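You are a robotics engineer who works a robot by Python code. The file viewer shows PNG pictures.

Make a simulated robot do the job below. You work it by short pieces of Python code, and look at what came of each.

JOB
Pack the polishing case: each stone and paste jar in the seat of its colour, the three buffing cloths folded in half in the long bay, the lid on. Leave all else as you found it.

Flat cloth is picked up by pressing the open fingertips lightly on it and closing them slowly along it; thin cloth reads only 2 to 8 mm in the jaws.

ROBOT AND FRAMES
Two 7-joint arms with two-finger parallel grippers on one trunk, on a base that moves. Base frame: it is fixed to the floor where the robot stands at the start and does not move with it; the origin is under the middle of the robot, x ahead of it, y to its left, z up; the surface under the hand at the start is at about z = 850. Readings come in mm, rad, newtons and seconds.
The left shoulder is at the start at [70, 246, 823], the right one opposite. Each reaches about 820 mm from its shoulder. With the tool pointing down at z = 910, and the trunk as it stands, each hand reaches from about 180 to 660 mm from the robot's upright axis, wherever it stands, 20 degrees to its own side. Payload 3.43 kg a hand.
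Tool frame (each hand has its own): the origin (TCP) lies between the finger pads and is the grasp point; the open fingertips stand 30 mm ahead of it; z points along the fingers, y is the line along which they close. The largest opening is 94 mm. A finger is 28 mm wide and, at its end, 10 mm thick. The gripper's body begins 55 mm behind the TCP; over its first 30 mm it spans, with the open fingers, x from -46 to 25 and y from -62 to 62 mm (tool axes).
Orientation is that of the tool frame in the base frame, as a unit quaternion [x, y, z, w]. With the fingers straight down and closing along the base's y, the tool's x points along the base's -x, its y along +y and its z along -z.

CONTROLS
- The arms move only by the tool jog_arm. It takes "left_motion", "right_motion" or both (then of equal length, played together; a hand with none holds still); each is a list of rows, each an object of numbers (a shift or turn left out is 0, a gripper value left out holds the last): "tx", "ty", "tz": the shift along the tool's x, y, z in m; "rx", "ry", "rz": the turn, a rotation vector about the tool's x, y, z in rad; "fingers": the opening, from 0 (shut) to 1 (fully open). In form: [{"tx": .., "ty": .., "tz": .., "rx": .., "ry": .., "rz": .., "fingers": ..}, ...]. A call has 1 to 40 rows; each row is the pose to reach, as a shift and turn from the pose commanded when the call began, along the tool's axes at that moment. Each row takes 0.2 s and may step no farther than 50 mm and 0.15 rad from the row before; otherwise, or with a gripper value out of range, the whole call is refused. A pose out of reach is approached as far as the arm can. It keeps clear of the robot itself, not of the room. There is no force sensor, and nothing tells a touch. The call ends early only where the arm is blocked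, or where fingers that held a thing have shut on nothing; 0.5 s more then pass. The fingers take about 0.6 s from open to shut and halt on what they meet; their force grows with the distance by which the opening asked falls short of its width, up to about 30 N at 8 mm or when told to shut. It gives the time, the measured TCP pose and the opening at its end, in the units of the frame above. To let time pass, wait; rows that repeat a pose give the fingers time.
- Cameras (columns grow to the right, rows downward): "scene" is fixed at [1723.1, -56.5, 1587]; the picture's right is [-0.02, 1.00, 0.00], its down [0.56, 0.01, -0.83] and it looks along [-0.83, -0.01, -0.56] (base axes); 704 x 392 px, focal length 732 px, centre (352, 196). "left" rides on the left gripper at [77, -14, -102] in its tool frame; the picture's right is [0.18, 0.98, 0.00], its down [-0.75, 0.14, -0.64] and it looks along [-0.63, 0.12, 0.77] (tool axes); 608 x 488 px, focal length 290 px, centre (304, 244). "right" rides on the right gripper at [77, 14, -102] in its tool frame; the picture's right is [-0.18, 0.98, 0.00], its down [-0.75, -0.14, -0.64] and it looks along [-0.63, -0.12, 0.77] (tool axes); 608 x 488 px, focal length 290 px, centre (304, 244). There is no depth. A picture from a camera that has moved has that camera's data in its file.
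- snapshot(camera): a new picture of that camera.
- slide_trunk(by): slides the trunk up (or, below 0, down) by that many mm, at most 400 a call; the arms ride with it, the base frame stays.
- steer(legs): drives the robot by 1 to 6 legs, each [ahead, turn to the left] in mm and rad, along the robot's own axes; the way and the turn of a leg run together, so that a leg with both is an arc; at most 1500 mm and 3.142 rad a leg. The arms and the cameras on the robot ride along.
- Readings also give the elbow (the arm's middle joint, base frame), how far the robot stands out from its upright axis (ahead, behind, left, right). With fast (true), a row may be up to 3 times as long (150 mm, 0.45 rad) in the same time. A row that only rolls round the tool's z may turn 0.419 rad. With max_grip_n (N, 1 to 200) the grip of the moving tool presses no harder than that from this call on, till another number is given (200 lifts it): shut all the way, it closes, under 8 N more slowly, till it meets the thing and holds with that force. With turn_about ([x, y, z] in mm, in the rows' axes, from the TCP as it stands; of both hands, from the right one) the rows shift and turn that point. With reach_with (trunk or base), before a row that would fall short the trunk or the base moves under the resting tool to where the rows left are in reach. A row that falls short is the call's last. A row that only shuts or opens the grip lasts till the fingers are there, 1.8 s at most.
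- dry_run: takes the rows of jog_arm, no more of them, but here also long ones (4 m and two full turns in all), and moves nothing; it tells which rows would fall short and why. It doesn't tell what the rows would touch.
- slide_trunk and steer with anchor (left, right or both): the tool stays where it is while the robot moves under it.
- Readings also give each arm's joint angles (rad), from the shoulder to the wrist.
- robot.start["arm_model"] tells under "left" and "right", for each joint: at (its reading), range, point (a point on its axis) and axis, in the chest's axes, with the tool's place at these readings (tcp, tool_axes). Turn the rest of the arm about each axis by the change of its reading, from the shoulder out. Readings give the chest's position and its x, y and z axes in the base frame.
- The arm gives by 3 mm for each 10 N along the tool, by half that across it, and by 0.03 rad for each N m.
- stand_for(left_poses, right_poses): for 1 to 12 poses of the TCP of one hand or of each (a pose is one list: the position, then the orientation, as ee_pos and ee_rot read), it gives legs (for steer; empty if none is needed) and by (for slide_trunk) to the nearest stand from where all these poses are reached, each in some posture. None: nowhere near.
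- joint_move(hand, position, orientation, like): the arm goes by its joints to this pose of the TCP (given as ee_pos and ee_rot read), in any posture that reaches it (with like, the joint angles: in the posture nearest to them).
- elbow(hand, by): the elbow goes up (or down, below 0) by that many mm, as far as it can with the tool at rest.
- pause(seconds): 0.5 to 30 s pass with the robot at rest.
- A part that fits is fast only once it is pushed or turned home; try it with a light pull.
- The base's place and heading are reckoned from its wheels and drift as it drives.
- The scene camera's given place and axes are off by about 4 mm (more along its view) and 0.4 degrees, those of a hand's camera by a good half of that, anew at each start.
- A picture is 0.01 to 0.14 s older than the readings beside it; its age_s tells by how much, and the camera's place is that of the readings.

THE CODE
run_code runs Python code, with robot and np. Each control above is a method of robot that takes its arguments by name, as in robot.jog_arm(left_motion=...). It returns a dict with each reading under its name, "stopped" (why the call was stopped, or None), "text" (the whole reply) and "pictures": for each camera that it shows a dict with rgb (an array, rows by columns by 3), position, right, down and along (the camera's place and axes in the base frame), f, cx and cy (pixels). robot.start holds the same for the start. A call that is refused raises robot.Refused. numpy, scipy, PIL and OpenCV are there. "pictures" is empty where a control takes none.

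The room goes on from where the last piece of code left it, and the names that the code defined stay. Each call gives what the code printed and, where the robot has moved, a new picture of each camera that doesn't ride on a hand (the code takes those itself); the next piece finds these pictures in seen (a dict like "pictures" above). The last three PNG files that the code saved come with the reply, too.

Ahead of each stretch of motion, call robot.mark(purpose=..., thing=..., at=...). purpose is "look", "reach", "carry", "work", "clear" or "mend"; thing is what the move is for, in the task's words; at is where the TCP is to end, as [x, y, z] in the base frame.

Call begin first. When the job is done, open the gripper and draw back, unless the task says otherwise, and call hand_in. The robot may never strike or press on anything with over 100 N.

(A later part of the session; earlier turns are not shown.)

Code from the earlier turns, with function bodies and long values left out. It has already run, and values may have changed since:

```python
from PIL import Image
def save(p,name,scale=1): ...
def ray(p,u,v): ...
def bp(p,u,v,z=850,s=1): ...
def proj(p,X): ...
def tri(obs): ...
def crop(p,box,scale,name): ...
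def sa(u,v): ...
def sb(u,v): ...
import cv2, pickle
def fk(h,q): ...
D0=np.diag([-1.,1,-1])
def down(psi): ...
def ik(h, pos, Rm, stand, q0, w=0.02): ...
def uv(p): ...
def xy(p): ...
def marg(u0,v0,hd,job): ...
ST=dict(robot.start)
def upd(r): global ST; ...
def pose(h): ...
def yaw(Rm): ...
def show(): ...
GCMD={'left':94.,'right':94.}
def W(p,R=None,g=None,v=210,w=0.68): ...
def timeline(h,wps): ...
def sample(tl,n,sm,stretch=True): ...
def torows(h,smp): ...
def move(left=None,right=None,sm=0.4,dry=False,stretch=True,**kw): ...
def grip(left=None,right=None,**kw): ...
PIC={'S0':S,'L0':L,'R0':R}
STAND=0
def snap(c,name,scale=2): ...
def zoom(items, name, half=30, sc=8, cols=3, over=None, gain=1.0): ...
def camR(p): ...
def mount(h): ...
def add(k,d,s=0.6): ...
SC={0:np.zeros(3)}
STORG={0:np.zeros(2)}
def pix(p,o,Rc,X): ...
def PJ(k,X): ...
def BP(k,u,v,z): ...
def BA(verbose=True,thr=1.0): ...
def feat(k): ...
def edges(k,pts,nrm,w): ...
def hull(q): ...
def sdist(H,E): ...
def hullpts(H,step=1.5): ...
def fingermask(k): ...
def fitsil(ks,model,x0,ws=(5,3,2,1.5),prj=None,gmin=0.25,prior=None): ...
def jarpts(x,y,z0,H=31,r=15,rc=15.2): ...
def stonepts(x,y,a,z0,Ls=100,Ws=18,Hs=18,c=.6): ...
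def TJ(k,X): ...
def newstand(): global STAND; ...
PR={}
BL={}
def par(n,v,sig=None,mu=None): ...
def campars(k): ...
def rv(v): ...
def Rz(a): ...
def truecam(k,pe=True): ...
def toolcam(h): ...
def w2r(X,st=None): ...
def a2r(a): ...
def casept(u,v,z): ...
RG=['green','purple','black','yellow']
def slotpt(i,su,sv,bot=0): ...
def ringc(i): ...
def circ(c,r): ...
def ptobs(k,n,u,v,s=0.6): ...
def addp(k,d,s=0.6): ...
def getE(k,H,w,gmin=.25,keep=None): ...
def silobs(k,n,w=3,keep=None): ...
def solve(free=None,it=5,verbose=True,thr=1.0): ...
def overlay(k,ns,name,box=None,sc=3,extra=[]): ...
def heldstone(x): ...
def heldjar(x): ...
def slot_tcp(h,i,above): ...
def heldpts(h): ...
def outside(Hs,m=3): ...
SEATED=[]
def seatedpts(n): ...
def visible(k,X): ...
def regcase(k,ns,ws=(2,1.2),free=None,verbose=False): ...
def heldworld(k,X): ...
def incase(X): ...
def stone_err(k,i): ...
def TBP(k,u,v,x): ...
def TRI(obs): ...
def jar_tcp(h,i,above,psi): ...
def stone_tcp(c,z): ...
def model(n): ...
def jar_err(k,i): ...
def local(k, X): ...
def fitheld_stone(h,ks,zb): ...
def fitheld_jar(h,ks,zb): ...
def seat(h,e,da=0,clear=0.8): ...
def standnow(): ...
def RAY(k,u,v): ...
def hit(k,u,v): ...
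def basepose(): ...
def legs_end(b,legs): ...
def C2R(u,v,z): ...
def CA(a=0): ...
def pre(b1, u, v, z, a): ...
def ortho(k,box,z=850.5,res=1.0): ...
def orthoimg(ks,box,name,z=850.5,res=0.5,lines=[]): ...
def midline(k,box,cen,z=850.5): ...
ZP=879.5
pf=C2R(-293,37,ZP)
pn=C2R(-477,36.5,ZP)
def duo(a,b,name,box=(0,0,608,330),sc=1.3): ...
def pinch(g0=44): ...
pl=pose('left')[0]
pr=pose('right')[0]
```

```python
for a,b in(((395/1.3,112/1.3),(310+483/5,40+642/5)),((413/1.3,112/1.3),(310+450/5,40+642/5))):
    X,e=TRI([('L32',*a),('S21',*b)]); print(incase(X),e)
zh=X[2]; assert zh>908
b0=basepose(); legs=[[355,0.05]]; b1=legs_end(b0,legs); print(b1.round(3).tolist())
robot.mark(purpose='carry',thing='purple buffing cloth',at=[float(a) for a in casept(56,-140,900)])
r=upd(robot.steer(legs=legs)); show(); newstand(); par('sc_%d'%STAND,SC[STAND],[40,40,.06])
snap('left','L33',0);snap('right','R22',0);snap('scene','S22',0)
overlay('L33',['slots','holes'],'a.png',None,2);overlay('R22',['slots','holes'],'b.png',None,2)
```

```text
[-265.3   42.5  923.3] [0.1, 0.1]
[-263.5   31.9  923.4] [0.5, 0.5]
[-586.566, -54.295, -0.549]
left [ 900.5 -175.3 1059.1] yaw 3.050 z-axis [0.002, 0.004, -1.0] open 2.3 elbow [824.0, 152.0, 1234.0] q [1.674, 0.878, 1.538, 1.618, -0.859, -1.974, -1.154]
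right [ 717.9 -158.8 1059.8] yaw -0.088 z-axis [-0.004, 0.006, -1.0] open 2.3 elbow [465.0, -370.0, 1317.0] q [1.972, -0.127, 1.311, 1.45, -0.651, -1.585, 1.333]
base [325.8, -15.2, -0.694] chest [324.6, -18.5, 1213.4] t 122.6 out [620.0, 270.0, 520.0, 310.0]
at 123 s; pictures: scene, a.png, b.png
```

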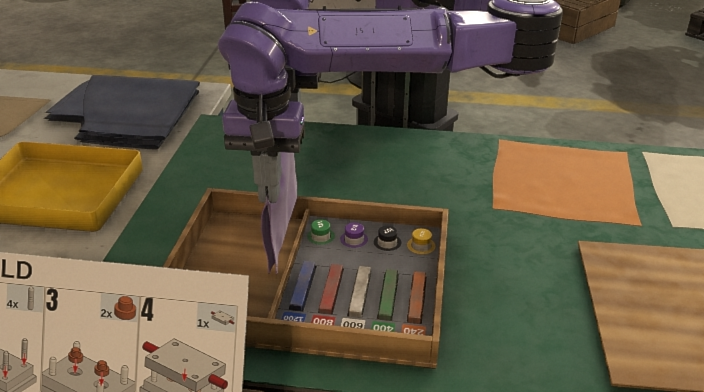

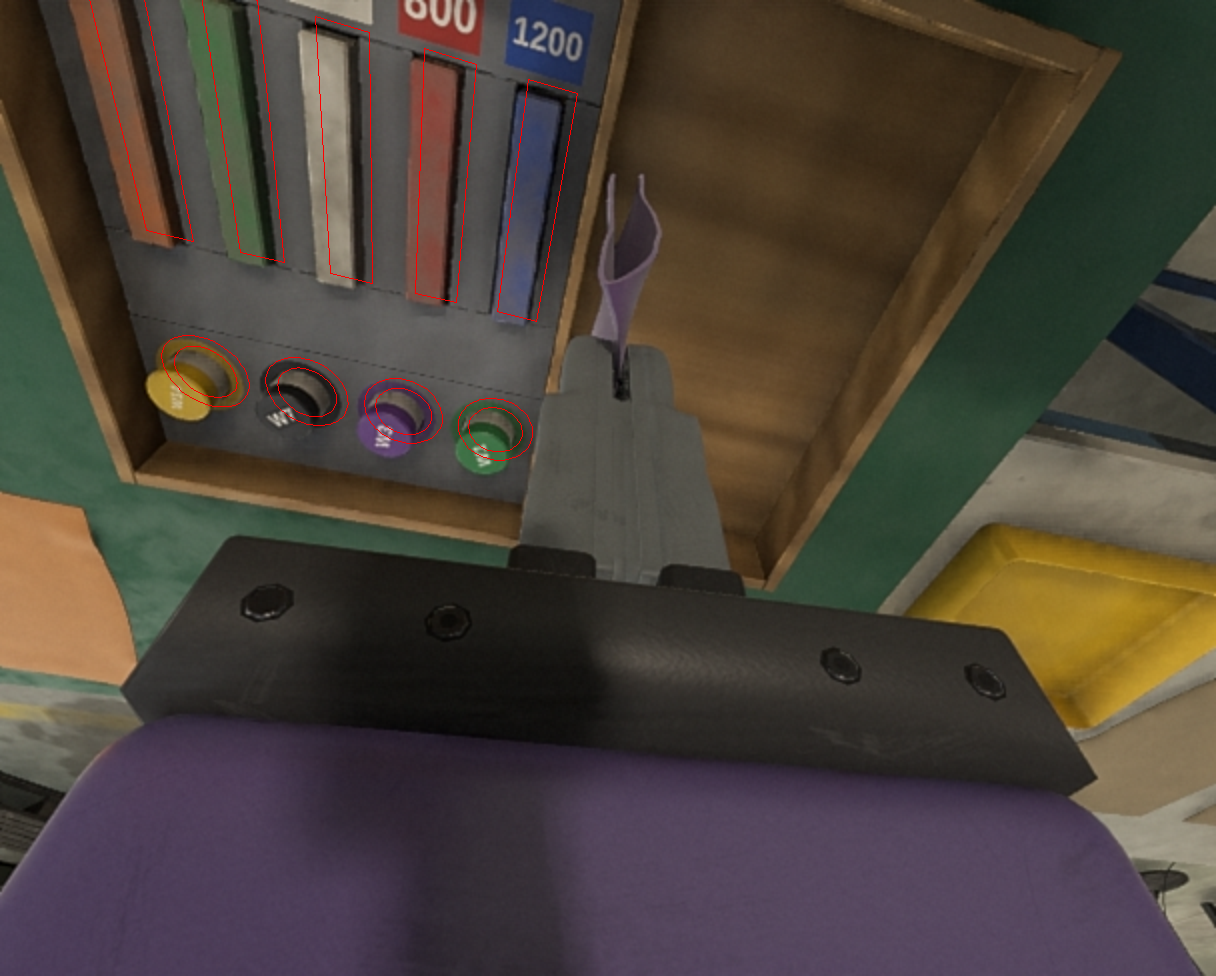

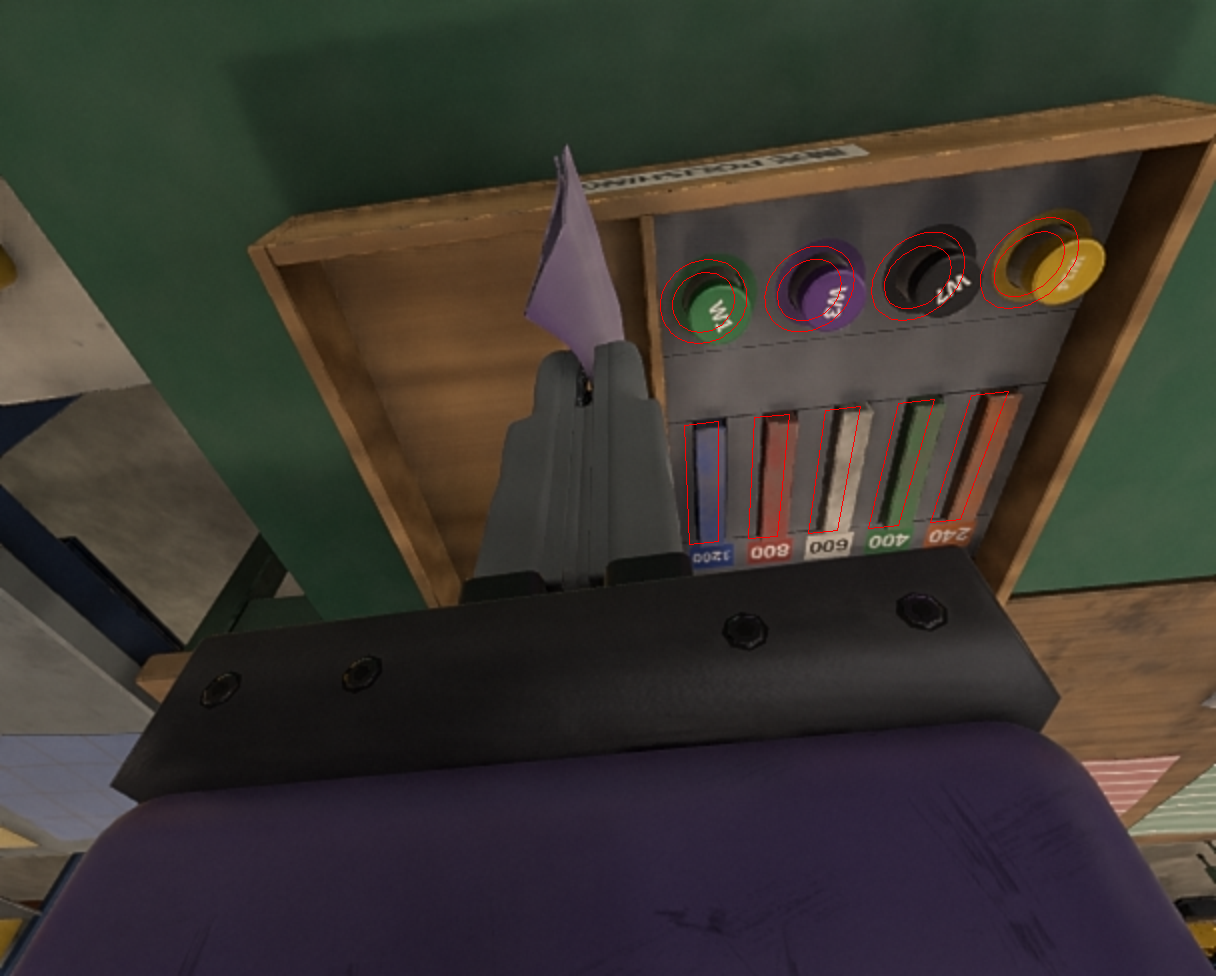

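```python
par('rim',[-186.3,115,-286.4,119,901],[2,2,2,2,1.5])
def rimpt(n): r=PR['rim']; return casept(r[0] if n[1]=='n' else r[1],r[3] if n[2]=='+' else r[2],r[4])
_ptobs0=ptobs
def ptobs(k,n,u,v,s=0.6):
    q=np.array([u,v],float)
    if n[0]=='J': BL[k,n]=(lambda:(PJ(k,ringc(int(n[1]))+[0,0,23])-q)/s,campars(k)+['case','ins'],s)
    elif n[0]=='K': BL[k,n]=(lambda:(PJ(k,rimpt(n))-q)/s,campars(k)+['case','rim'],s)
    else: _ptobs0(k,n,u,v,s)
def add2(k,d,s=1.0): addp(k,{n:(u/2,v/2) for n,(u,v) in d.items()},s)
add2('L33',{'J3':(178,396),'J2':(283,415),'J1':(384,434),'J0':(481,452)},1.5)
add2('R22',{'J0':(719,312),'J1':(834,300),'J2':(947,286),'J3':(1068,271)},1.5)
solve(free=['sc_4'],it=3,verbose=False)
def regrings(ks):
    for w in(2.5,1.5):
        for k in ks:
            occ=[hull(PJ(k,seatedpts(n))) for n in SEATED if visible(k,seatedpts(n))]
            for c in RG:
                if visible(k,model('rg_'+c)[0]()): silobs(k,'rg_'+c,w,keep=outside(occ,2))
        for kk in [kk for kk,b in BL.items() if len(b[0]())==0]: del BL[kk]
        solve(free=['sc_%d'%STAND]+['pe_'+k for k in ks],it=2,verbose=False)
regrings(['L33','R22']); print(PR['sc_4'].round(4).tolist(),basepose().round(3).tolist())
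its=[('L33','Kf-'),('L33','Kn+'),('L33','Kn-'),('R22','Kn-'),('R22','Kf+'),('S22','Kn-'),('S22','Kn+'),('S22','Kf+'),('L24','Kf+'),('L10','Kn+'),('R12','Kn-'),('R12','Kf-')]
ov={}
for k,n in its: ov.setdefault(k,[]).append([PJ(k,rimpt(n))])
zoom([(k,*PJ(k,rimpt(n))) for k,n in its],'a.png',half=16,sc=12,cols=4,over=ov)
```

```text
[2.2956, -2.8687, 0.0107] [-580.777, -50.792, -0.546]
at 123 s; pictures: a.png
```

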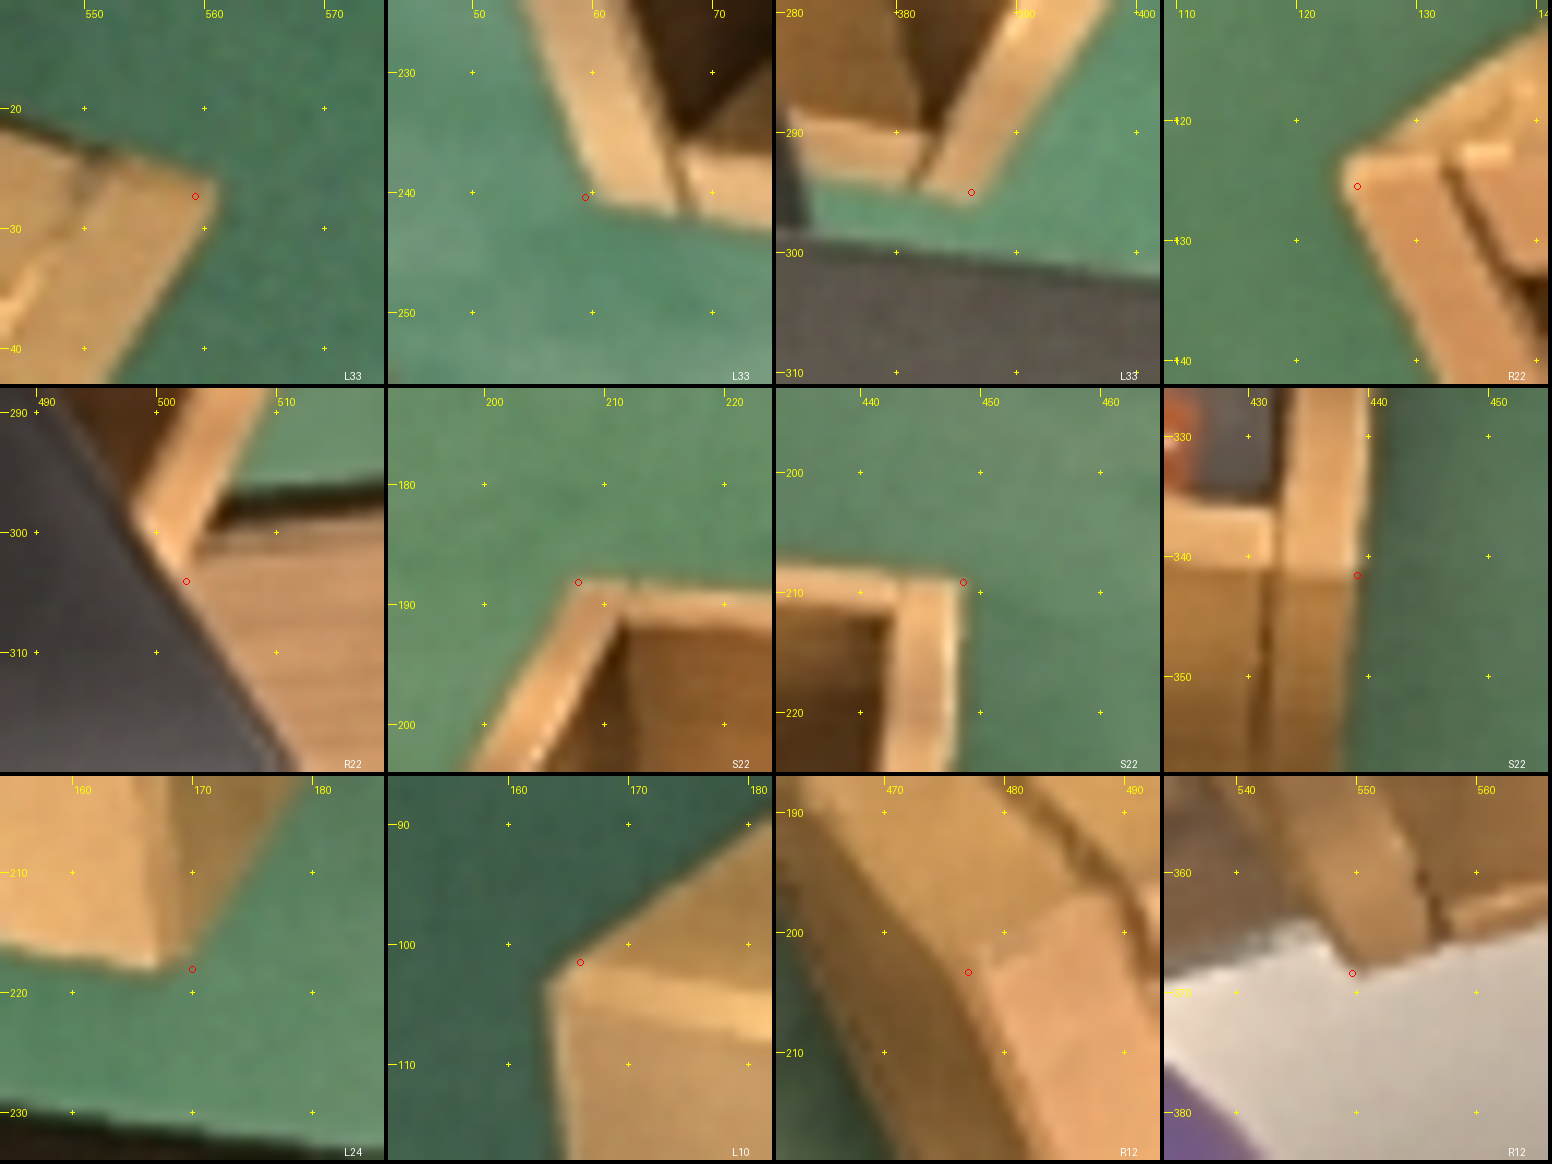

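```python
addp('L33',{'Kf-':(561.3,26.5),'Kn+':(60,241.2),'Kn-':(386.7,296.3)},0.8); addp('R22',{'Kn-':(123.6,124),'Kf+':(502.3,303.8)},0.8)
addp('S22',{'Kn-':(207.8,187.7),'Kn+':(449,208.5),'Kf+':(439.6,341.8)},0.6); addp('L24',{'Kf+':(168.3,219.3)},1.0); addp('L10',{'Kn+':(163.5,103)},1.2); addp('R12',{'Kn-':(477.5,202.5),'Kf-':(550.3,369.2)},1.0)
solve(it=2,verbose=['rim','sc_4','case'])
def tipW(h,u,v,z,lean,g=None,**k):
    a=CA(0); Rm=Rz(a)@rv([-lean,0,0])@Rz(-np.pi if h=='left' else 0)@D0
    return W(C2R(u,v,z)-Rm@[0,0,30],Rm,g,**k)
def tipW(h,u,vv,z,lean,g=None,dt=None):
    a=CA(0); Rm=Rz(a)@rv([-lean,0,0])@Rz(-np.pi if h=='left' else 0)@D0
    w=W(C2R(u,vv,z)-Rm@[0,0,30],Rm,g); w['dt']=dt; return w
def laypath(uc,dz=0,vend=-154,span=None):
    span=span or np.linalg.norm(pose('left')[0]-pose('right')[0]); out={}
    for h,u in(('left',uc+span/2),('right',uc-span/2)):
        out[h]=[tipW(h,u,-255,1020,0.05,dt=1.0),tipW(h,u,-264,973+dz,0.12,dt=0.6),tipW(h,u,-225,953+dz,0.25,dt=0.6),tipW(h,u,-186,912+dz,0.38,dt=0.7),tipW(h,u,vend,873+dz,0.436,dt=0.7)]
    return out
print(incase(heldworld('L33',np.array([0,0,30.]))),incase(heldworld('R22',np.array([0,0,30.]))))
lp=laypath(-33.5); print(lp['left'][-1]['p'],lp['left'][-1]['R'][:,2].round(2).tolist())
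move(**lp,dry=True)
```

```text
cost 407.0
case [910.26, -47.45, -0.1377] sd [0.46, 0.55, 0.0014]
sc_4 [2.22, -2.85, 0.0109] sd [0.68, 0.97, 0.0017]
rim [-187.13, 115.5, -286.55, 118.52, 901.5] sd [0.37, 0.44, 0.43]
big [(('L33', 'J1'), 1.1), (('L33', 'J0'), 1.1), (('R22', 'J0'), 1.3), (('R22', 'J2'), 1.3), (('R22', 'J3'), 1.1)]
[  11.1 -123.3 1029.6] [-172.4 -134.6 1030.7]
[ 944.3 -199.3  900.2] [-0.06, -0.42, -0.91]
DRY 20 right hand would fall short: row 18, 19, 20 (row 18: the arm would meet the robot's body; short by 13.0 mm and 0.017 rad; no clear posture reaches the last pose from here; it does with the base 100.0 mm ahead and 0.0 to the left and the trunk moved by -150.0; it does with the tool turned by [0.262, -0.035, 0.0] rad about the base axes; with reach_with the robot looks for a place from which the rows are in reach)
at 124 s; pictures: scene
```

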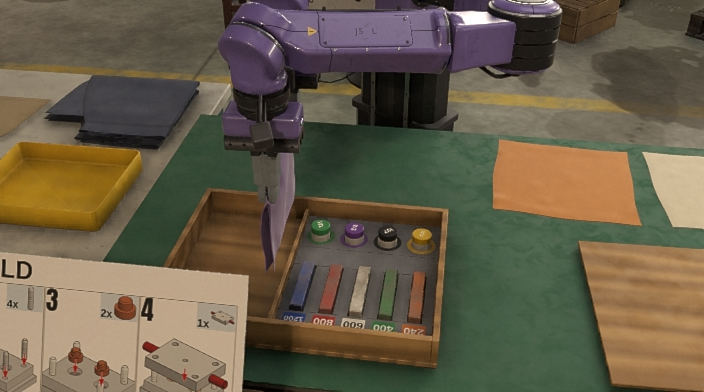

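```python
def laypath(uc,dz=0,vend=-154,span=None,lean=0.25):
    span=span or np.linalg.norm(pose('left')[0]-pose('right')[0]); out={}
    for h,u in(('left',uc+span/2),('right',uc-span/2)):
        out[h]=[tipW(h,u,-255,1020,0.05,dt=1.0),tipW(h,u,-264,973+dz,0.12,dt=0.6),tipW(h,u,-225,953+dz,max(.12,lean*.8),dt=0.6),tipW(h,u,-186,912+dz,lean,dt=0.7),tipW(h,u,vend,871+dz,lean,dt=0.7)]
    return out
for ln in(0.35,0.3,0.25,0.2):
    lp=laypath(-33.5,lean=ln)
    for h,u in(('left',58),('right',-125)): lp[h]+=[tipW(h,u,-154+40*np.sin(ln),871+40,ln,dt=.5),tipW(h,u,-140,940,0,dt=.6)]
    print(ln); move(**lp,dry=True)
```

```text
0.35
DRY 26 right hand would fall short: row 19, 20, 21, 22 (row 19: the arm would meet the robot's body; short by 6.0 mm and 0.0 rad; another posture of the arm reaches the last pose; with reach_with the robot looks for a place from which the rows are in reach)
0.3
DRY 26 every row is in reach
0.25
DRY 26 every row is in reach
0.2
DRY 26 every row is in reach
at 124 s; pictures: scene
```

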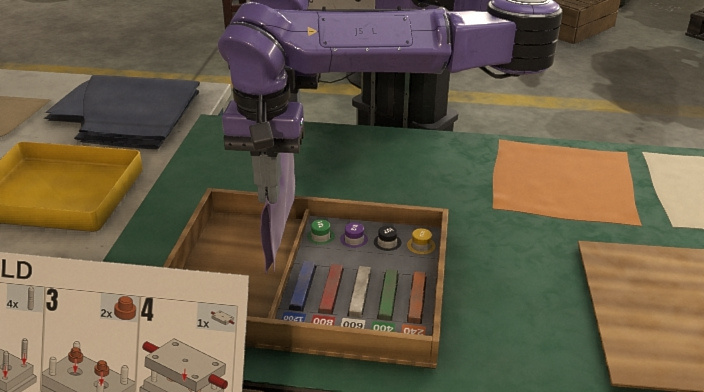

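```python
LEAN=0.27
lp=laypath(-33.5,lean=LEAN); move(**lp); show()
snap('left','L34',0);snap('right','R23',0);snap('scene','S23',0)
duo('L34','R23','a.png'); crop(PIC['S23'],(160,170,340,350),5,'b.png')
```

```text
left [ 942.5 -203.8  900.4] yaw 2.992 z-axis [-0.041, -0.261, -0.964] open 2.3 elbow [818.0, 147.0, 1152.0] q [1.267, 0.843, 1.642, 1.388, -1.225, -1.354, -1.703]
right [ 761.6 -176.9  900.2] yaw -0.151 z-axis [-0.038, -0.267, -0.963] open 2.3 elbow [505.0, -305.0, 1189.0] q [1.517, -0.412, 1.178, 0.99, -1.058, -1.733, 1.415]
base [325.7, -15.1, -0.694] chest [323.6, -17.7, 1214.0] t 128.8 out [660.0, 270.0, 510.0, 320.0]
at 129 s; pictures: scene, a.png, b.png
```

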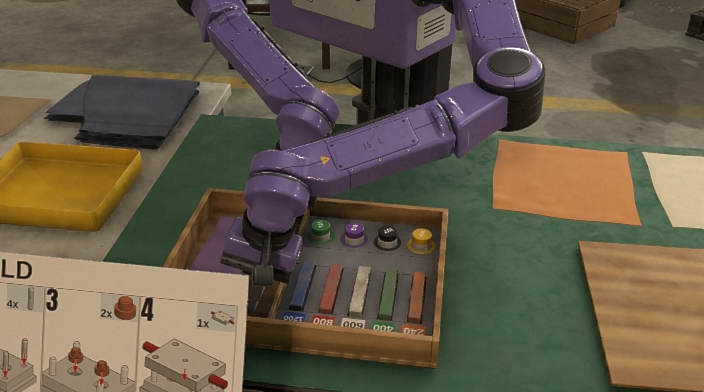

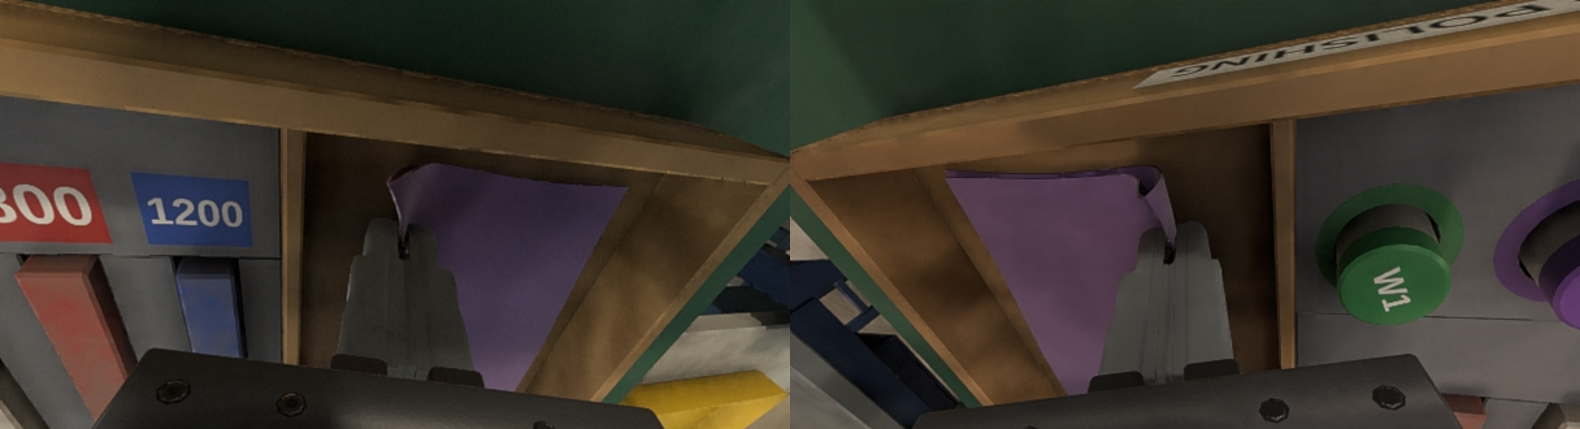

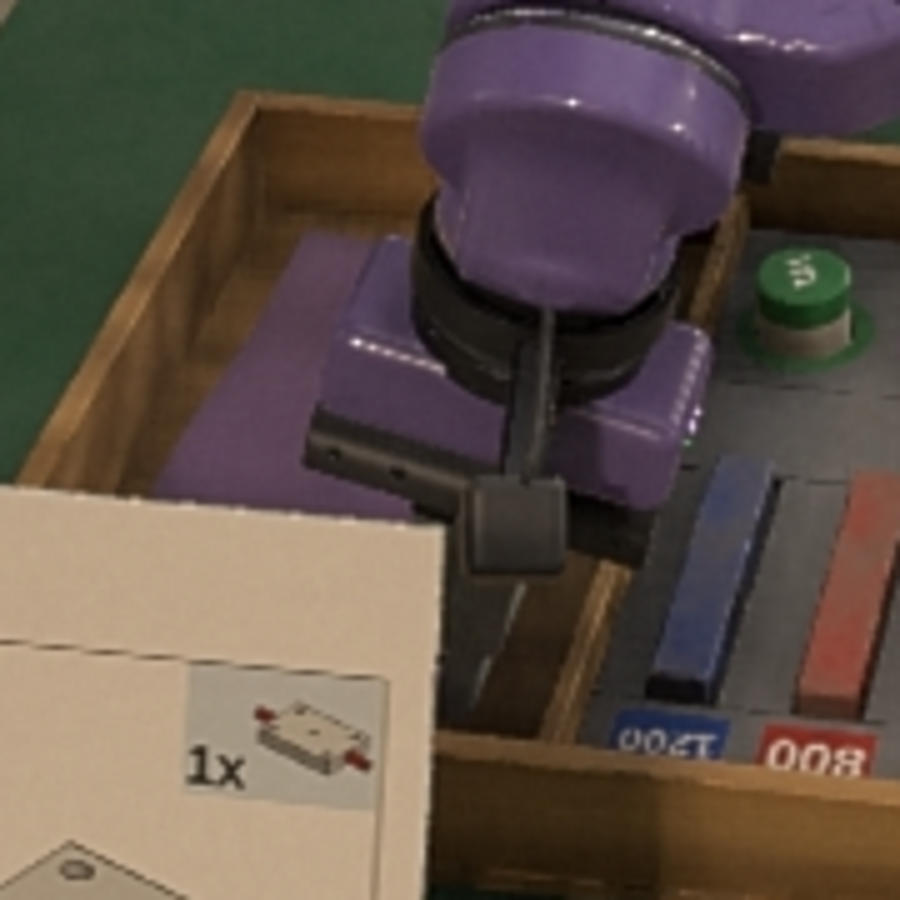

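```python
print('hem',incase(BP('L34',628/1.3,187/1.3,862)),incase(BP('R23',(946-790)/1.3,177/1.3,862)))
def tipnow(h): p,Rm=pose(h); s=PR['sc_%d'%STAND]; org=np.r_[STORG[STAND],0]; X=p+Rm@[0,0,30]; return incase(Rz(s[2])@(X-org)+org+np.r_[s[:2],0])
def letgo(top=955):
    out={}
    for h in('left','right'):
        u,v,z=tipnow(h)
        out[h]=[tipW(h,u,v+1,z+1,LEAN,22,dt=0.6),tipW(h,u,v+13,z+24,LEAN*.8,24,dt=0.6),tipW(h,u,v+12,top-20,0.05,40,dt=0.5),tipW(h,u,v+10,top,0,46,dt=0.2)]
    return out
robot.mark(purpose='clear',thing='purple buffing cloth',at=[float(a) for a in casept(58,-144,975)])
lg=letgo(945); move(**lg,dry=True); move(**lg); show()
snap('left','L35',0);snap('right','R24',0);snap('scene','S24',0)
duo('L35','R24','a.png'); orthoimg(['L35','R24','S24'],(-195,125,-295,-95),'b.png',z=863,res=0.4)
```

```text
hem [  87.9 -261.5  862. ] [-161.9 -259.4  862. ]
DRY 12 every row is in reach
left [ 943.  -201.8  975. ] yaw 2.993 z-axis [-0.0, -0.004, -1.0] open 44.1 elbow [825.0, 112.0, 1196.0] q [1.497, 0.742, 1.543, 1.344, -1.049, -1.785, -1.436]
right [ 762.3 -175.2  975.2] yaw -0.142 z-axis [-0.004, 0.006, -1.0] open 44.7 elbow [489.0, -363.0, 1217.0] q [1.604, -0.199, 1.388, 1.194, -0.953, -1.684, 1.34]
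base [325.7, -15.1, -0.694] chest [323.8, -17.9, 1213.3] t 131.7 out [680.0, 270.0, 490.0, 310.0]
at 132 s; pictures: scene, a.png, b.png
```

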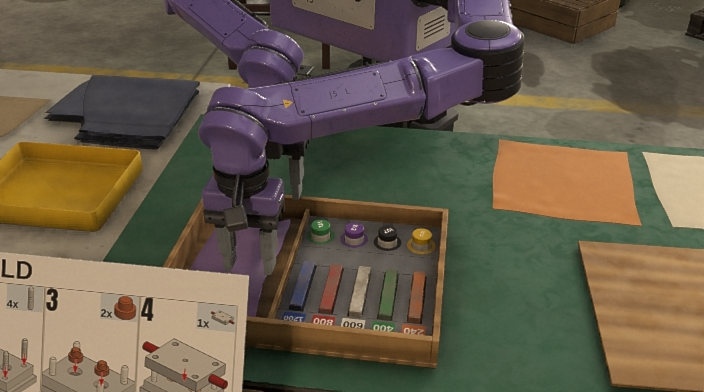

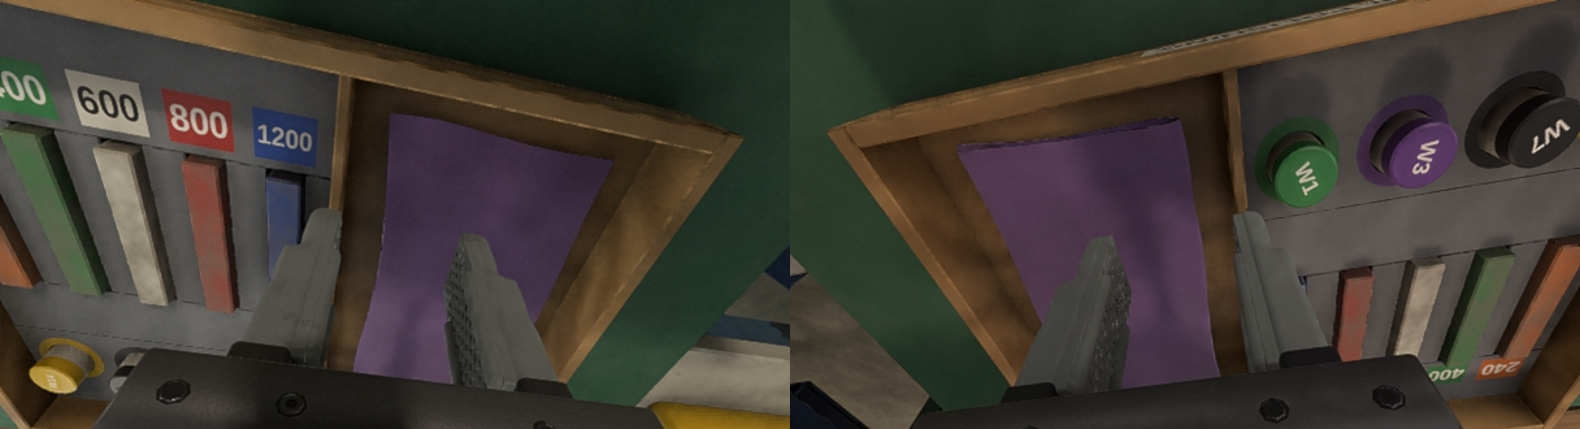

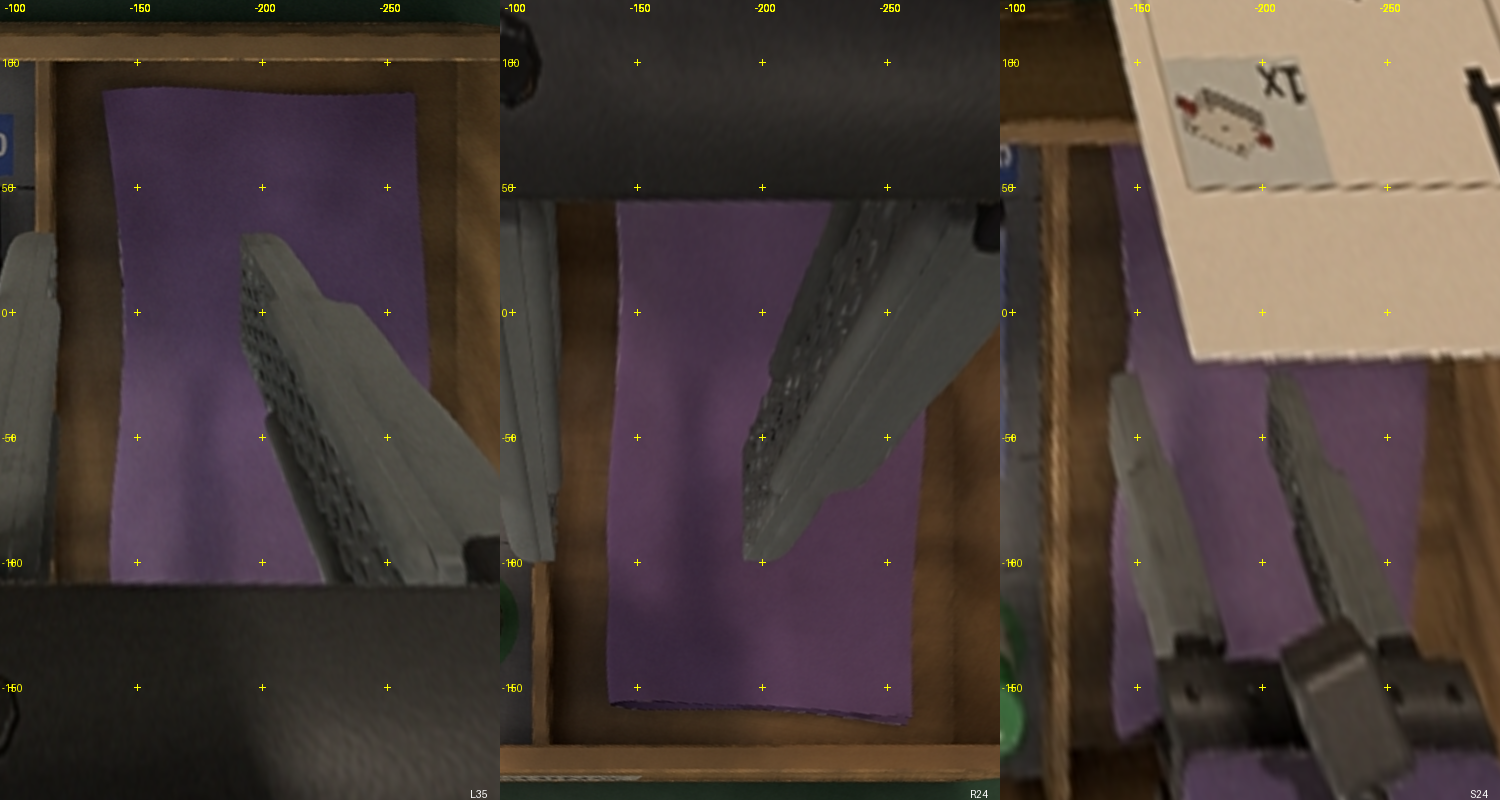

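```python
def clothmask(k,box,cen,z=850.5):
    im,U,V=ortho(k,box,z,0.5); a=cv2.GaussianBlur(im.astype(float),(0,0),1); ch=a/a.sum(-1,keepdims=True).clip(1)
    i,j=int((box[1]-cen[0])*2),int((box[3]-cen[1])*2); c0=np.median(a[i-30:i+30,j-30:j+30].reshape(-1,3),0); g=np.array([45,75,55.])
    m=(np.linalg.norm(a-c0,axis=-1)<np.linalg.norm(a-g,axis=-1)).astype(np.uint8)
    n,lab=cv2.connectedComponents(m); m=lab==lab[i,j]; return m,U,V
m,U,V=clothmask('S24',(-545,-240,175,480),(-392,327))
def bestfold(m,U,V,a0):
    P=np.c_[U[m],V[m]]; c=P.mean(0); best=[]; Ps=P[::23]
    for a in a0+np.arange(-.08,.081,.005):
        n=np.array([-np.sin(a),np.cos(a)]); Q=Ps-2*np.outer((Ps-c)@n,n)
        i=((U[0,0]-Q[:,0])*2).round().astype(int).clip(0,m.shape[0]-1); j=((V[0,0]-Q[:,1])*2).round().astype(int).clip(0,m.shape[1]-1); best.append((m[i,j].mean(),a))
    s,a=max(best); t=(P-c)@[np.cos(a),np.sin(a)]; print('centre',c,'angle',round(a,3),'overlap',round(s,4),'extent',t.min().round(1),t.max().round(1),'area',len(P)/4); return c,a
bestfold(m,U,V,-0.05); co,ao=bestfold(m,U,V,1.521)
def pairposes(c,a,z,b1=None,half=92):
    d=np.array([np.cos(a),np.sin(a)]); out={}
    for h,s,y in(('left',1,a-np.pi),('right',-1,a)):
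        q=np.array(c)+s*half*d
        out[h]=pre(b1,q[0],q[1],z,y) if b1 is not None else (C2R(q[0],q[1],z),CA(y))
    return out
b0=basepose(); legs=[[-330,0.0],[0,0.93]]; b1=legs_end(b0,legs); print(b1.round(3).tolist())
pp=pairposes(co,ao,970,b1); print(pp)
mv={h:[W(*pp[h],46,v=150)] for h in pp}
move(**mv,dry=True)
```

```text
centre [-390.5  326.3] angle -0.06 overlap 0.9873 extent -133.0 130.3 area 63323.75
centre [-390.5  326.3] angle 1.506 overlap 0.9845 extent -129.0 127.3 area 63323.75
[-862.994, 120.456, 0.385]
{'left': (array([ 814.1, -296.1,  970. ]), np.float64(-2.714200444858026)), 'right': (array([ 646.6, -372.4,  970. ]), np.float64(0.42739220873176725))}
DRY 10 every row is in reach
at 132 s; pictures: scene
```

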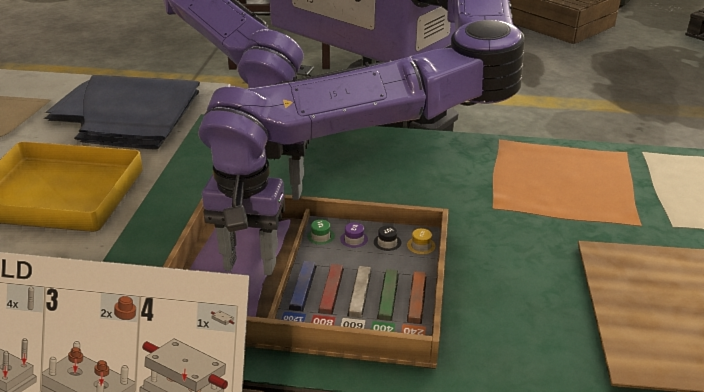

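```python
legs=[[-330,0.0],[0,0.62]]
robot.mark(purpose='reach',thing='orange buffing cloth',at=[float(a) for a in casept(-385,418,880)])
r=upd(robot.steer(legs=legs)); show(); newstand(); par('sc_%d'%STAND,SC[STAND],[40,40,.06])
snap('left','L36');snap('right','R25');snap('scene','S25',0)
print(basepose().round(3).tolist())
for k in('L36','R25'): print(k,{n:(PJ(k,PR['lm_'+n])*2).round().tolist() for n in('cl_o1','cl_o4','lid1','lid4')},[(PJ(k,casept(u,v,850))*2).round().tolist() for u,v in((-511,460),(-262,443),(-516,490),(-266,497))])
```

```text
left [677.3 410.6 974.7] yaw -2.659 z-axis [0.001, -0.004, -1.0] open 44.1 elbow [396.0, 594.0, 1196.0] q [1.499, 0.74, 1.539, 1.344, -1.049, -1.782, -1.438]
right [515.9 325.4 974.9] yaw 0.491 z-axis [-0.0, 0.002, -1.0] open 44.7 elbow [406.0, 13.0, 1218.0] q [1.607, -0.201, 1.384, 1.196, -0.955, -1.681, 1.342]
base [69.5, 191.1, -0.063] chest [68.9, 193.1, 1213.3] t 135.7 out [680.0, 270.0, 490.0, 310.0]
[-864.775, 115.262, 0.086]
L36 {'cl_o1': [579.0, 698.0], 'cl_o4': [921.0, 540.0], 'lid1': [1008.0, 246.0], 'lid4': [3508.0, -1572.0]} [[253.0, 500.0], [639.0, 147.0], [189.0, 472.0], [510.0, 7.0]]
R25 {'cl_o1': [371.0, -207.0], 'cl_o4': [235.0, 473.0], 'lid1': [449.0, 655.0], 'lid4': [370.0, 827.0]} [[1013.0, 273.0], [661.0, 620.0], [1076.0, 295.0], [737.0, 639.0]]
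at 136 s; pictures: scene, L36.png, R25.png
```

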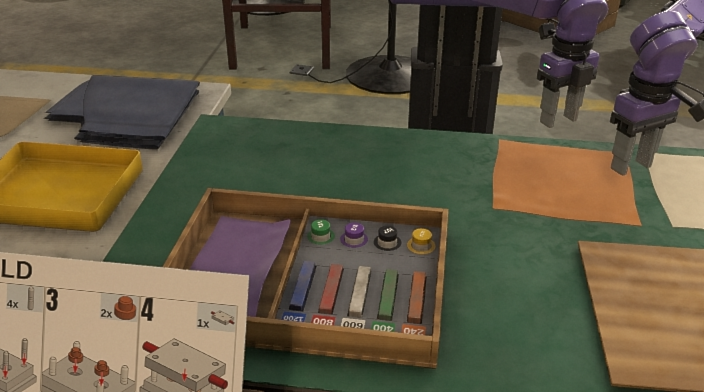

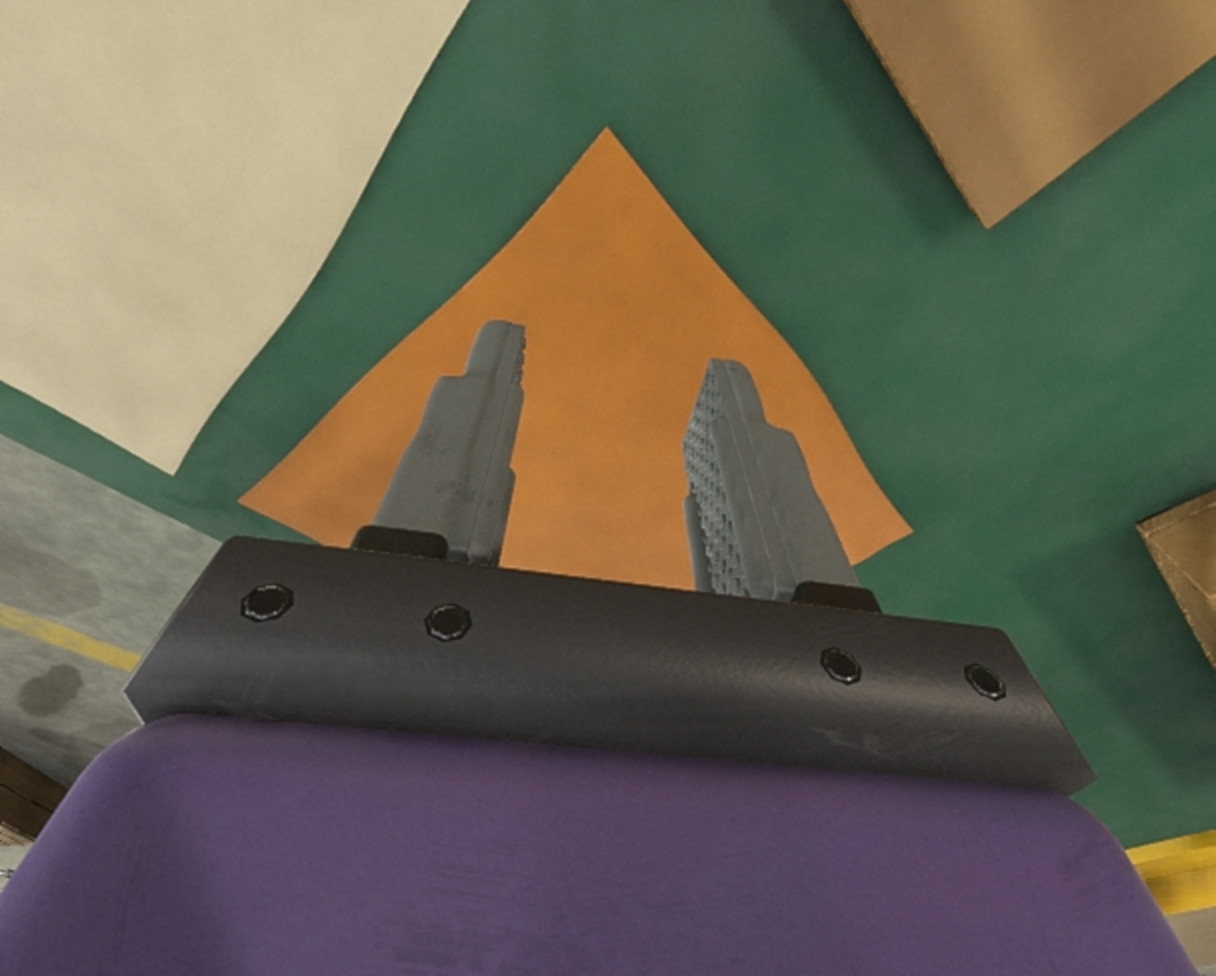

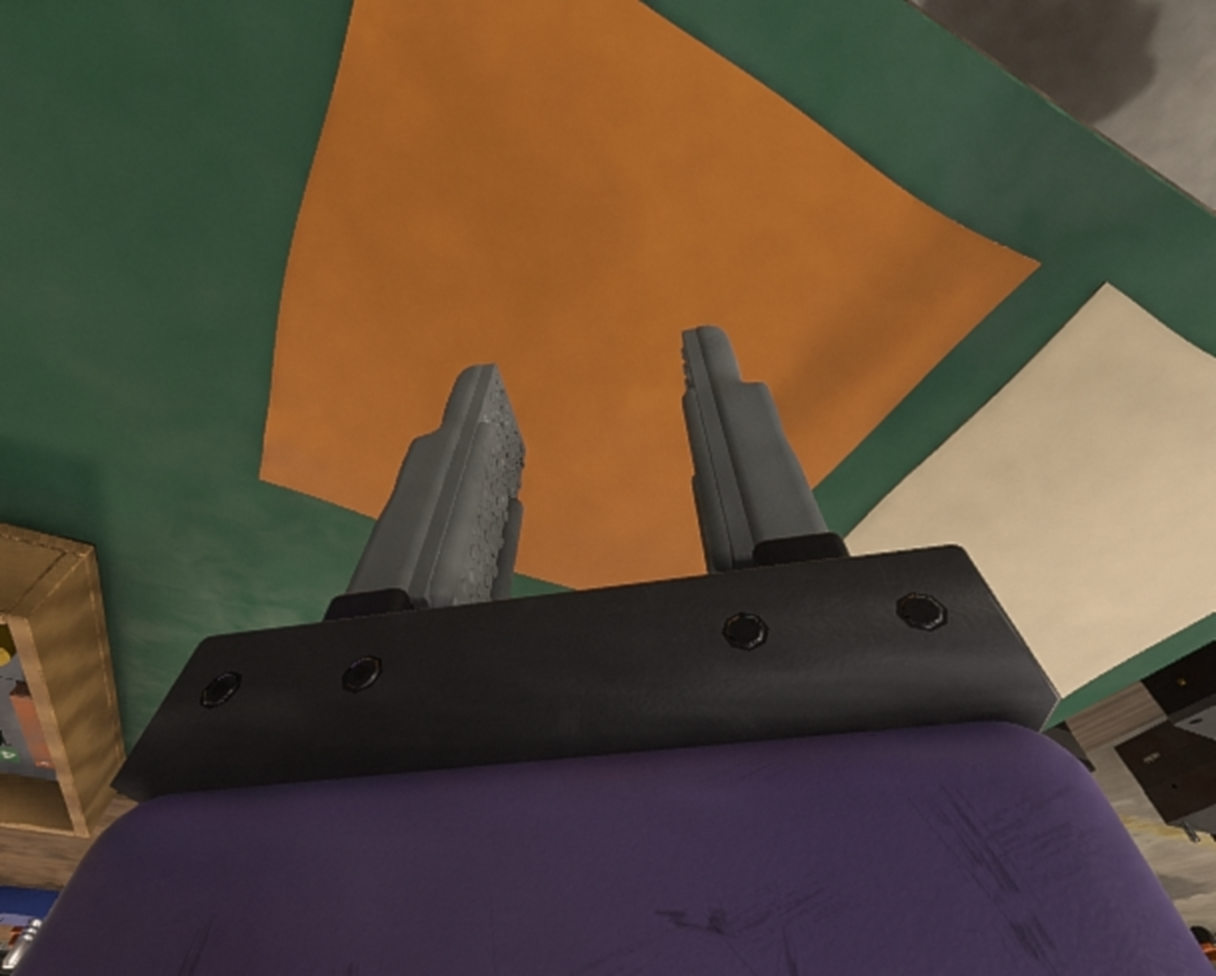

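```python
addp('S0',{'cl_o2':(627.5,152.5),'cl_o3':(640.5,225),'cl_c1':(642.5,152),'cl_c4':(673,226.5)},0.8); addp('L0',{'cl_o2':(602.5,126.5),'cl_c3':(597,314.5)},0.8)
add2('L36',{'cl_o3':(607,126),'cl_o2':(237,501),'cl_o4':(914,532),'cl_c1':(175,476),'lid1':(987,228)},0.8)
add2('R25',{'cl_o4':(260,478),'cl_o2':(1041,264),'cl_c1':(1106,282)},0.8)
solve(free=['sc_5'],it=3,verbose=False); solve(it=2,verbose=['sc_5'])
print(basepose().round(3).tolist(),[incase(PR['lm_cl_o%d'%i]) for i in(1,2,3,4)])
co=np.array([-391.5,325.5]); ao=1.512
d=np.array([np.cos(ao),np.sin(ao)])
orthoimg(['S25','L36','R25'],(-545,-240,175,480),'a.png',res=0.6,lines=[[co-130*d,co+130*d]])
def topinch(c,a):
    pp=pairposes(c,a,ZP); return {h:[W(pp[h][0]+[0,0,35],pp[h][1],46,v=170),W(pp[h][0]+[0,0,12],pp[h][1],46,v=80),W(*pp[h],46,v=30)] for h in pp}
def sync(mv):
    tl={h:timeline(h,mv[h]) for h in mv}; dts=np.max([np.diff(t[0]) for t in tl.values()],0)
    for h in mv:
        for w,dt in zip(mv[h],dts): w['dt']=float(dt)
    return mv
mv=sync(topinch(co,ao)); move(**mv,dry=True)
```

```text
cost 416.1
sc_5 [-0.46, -4.14, -0.0094] sd [0.9, 2.0, 0.0032]
big [(('L33', 'J1'), 1.1), (('L33', 'J0'), 1.1), (('R22', 'J0'), 1.3), (('R22', 'J2'), 1.3), (('R22', 'J3'), 1.1)]
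[-865.483, 116.66, 0.065] [array([-524.6,  210.9,  850.4]), array([-511.2,  460.2,  850.4]), array([-260.4,  444.3,  850.5]), array([-273.8,  195.6,  850.6])]
DRY 13 every row is in reach
at 136 s; pictures: scene, a.png
```

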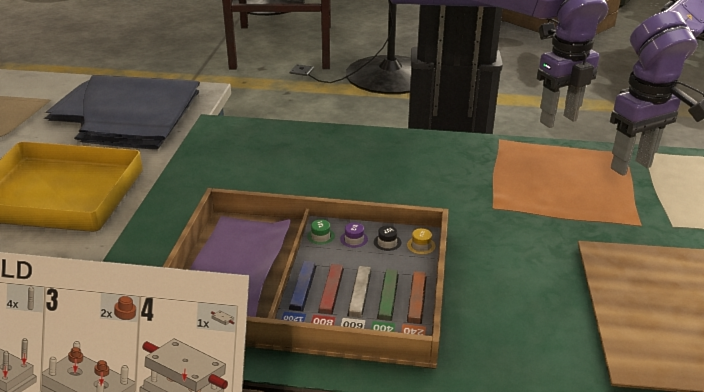

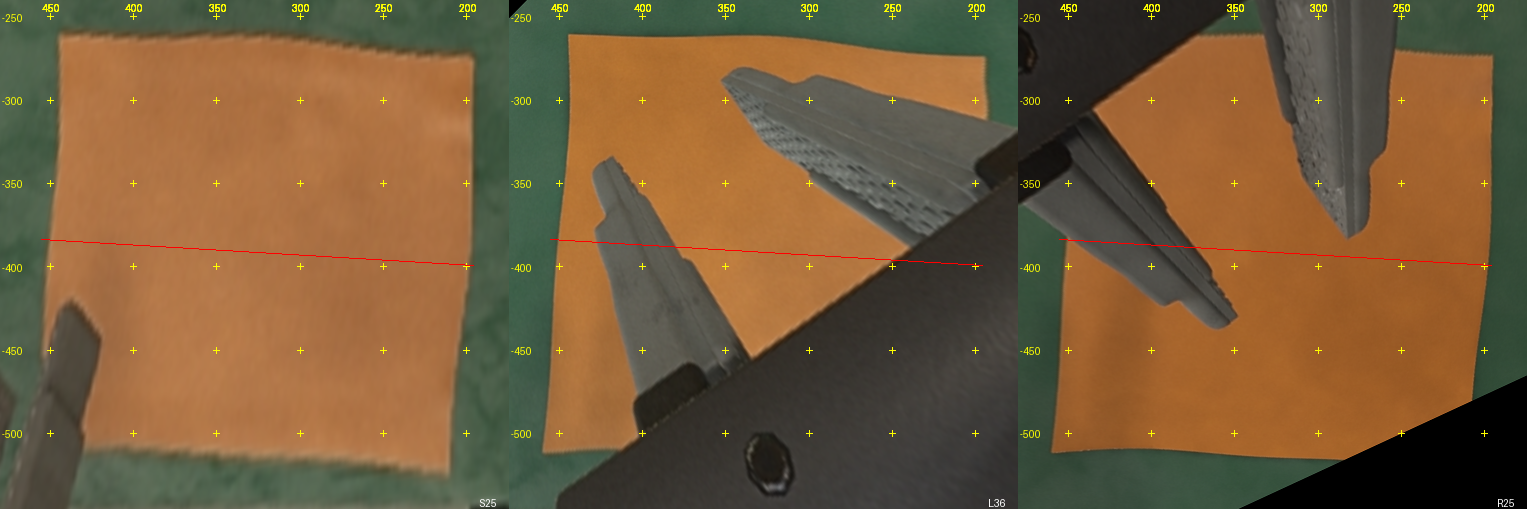

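```python
move(**mv); show()
zs=[pose(h)[0][2] for h in('left','right')]; assert all(880.6<z<883 for z in zs),zs
robot.mark(purpose='work',thing='orange buffing cloth',at=[float(a) for a in pose('left')[0]])
pinch(); print(ST['left_opening'],ST['right_opening'])
snap('left','L37',0);snap('right','R26',0);snap('scene','S26',0)
duo('L37','R26','a.png')
orthoimg(['S26','L37','R26'],(-545,-240,175,480),'b.png',res=0.6,lines=[[co-130*d,co+130*d]])
```

```text
!! off by 2.5 right time_s: 138.7
left_ee_pos: [583.5, 427.5, 881.8]
left_ee_rot: [0.771, 0.637, 0.001, 0.0]
left_opening: 44.1
left_joint angles: [1.436, 0.965, 1.34, 1.721, -1.276, -1.482, -0.482]
left_elbow: [353.0, 645.0, 1182.0]
right_ee_pos: [548.8, 247.1, 882.0]
right_ee_rot: [-0.637, 0.771, 0.001, 0.001]
right_opening: 44.9
right_joint angles: [1.36, 0.01, 1.412, 1.248, -1.243, -1.616, 0.309]
right_elbow: [407.0, -47.0, 1148.0]
left joints allow a turn about the tool's z of: [2.443, -3.491]
right joints allow a turn about the tool's z of: [3.142, -3.316]
trunk travel left (down, up): [-793.0, 47.0]
robot x, y, heading: [69.5, 191.1, -0.063]
stands out: [560.0, 270.0, 540.0, 310.0]
chest position: [67.8, 193.6, 1213.5]
chest axes: [[0.9981, -0.0615, 0.0005], [0.0615, 0.9981, 0.0001], [-0.0005, -0.0001, 1.0]]
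left [583.5 427.5 881.8] yaw -1.761 z-axis [0.002, 0.001, -1.0] open 44.1 elbow [353.0, 645.0, 1182.0] q [1.436, 0.965, 1.34, 1.721, -1.276, -1.482, -0.482]
right [548.8 247.1 882. ] yaw 1.381 z-axis [0.0, 0.003, -1.0] open 44.9 elbow [407.0, -47.0, 1148.0] q [1.36, 0.01, 1.412, 1.248, -1.243, -1.616, 0.309]
base [69.5, 191.1, -0.063] chest [67.8, 193.6, 1213.5] t 138.7 out [560.0, 270.0, 540.0, 310.0]
0.0 2.3
at 147 s; pictures: scene, a.png, b.png
```

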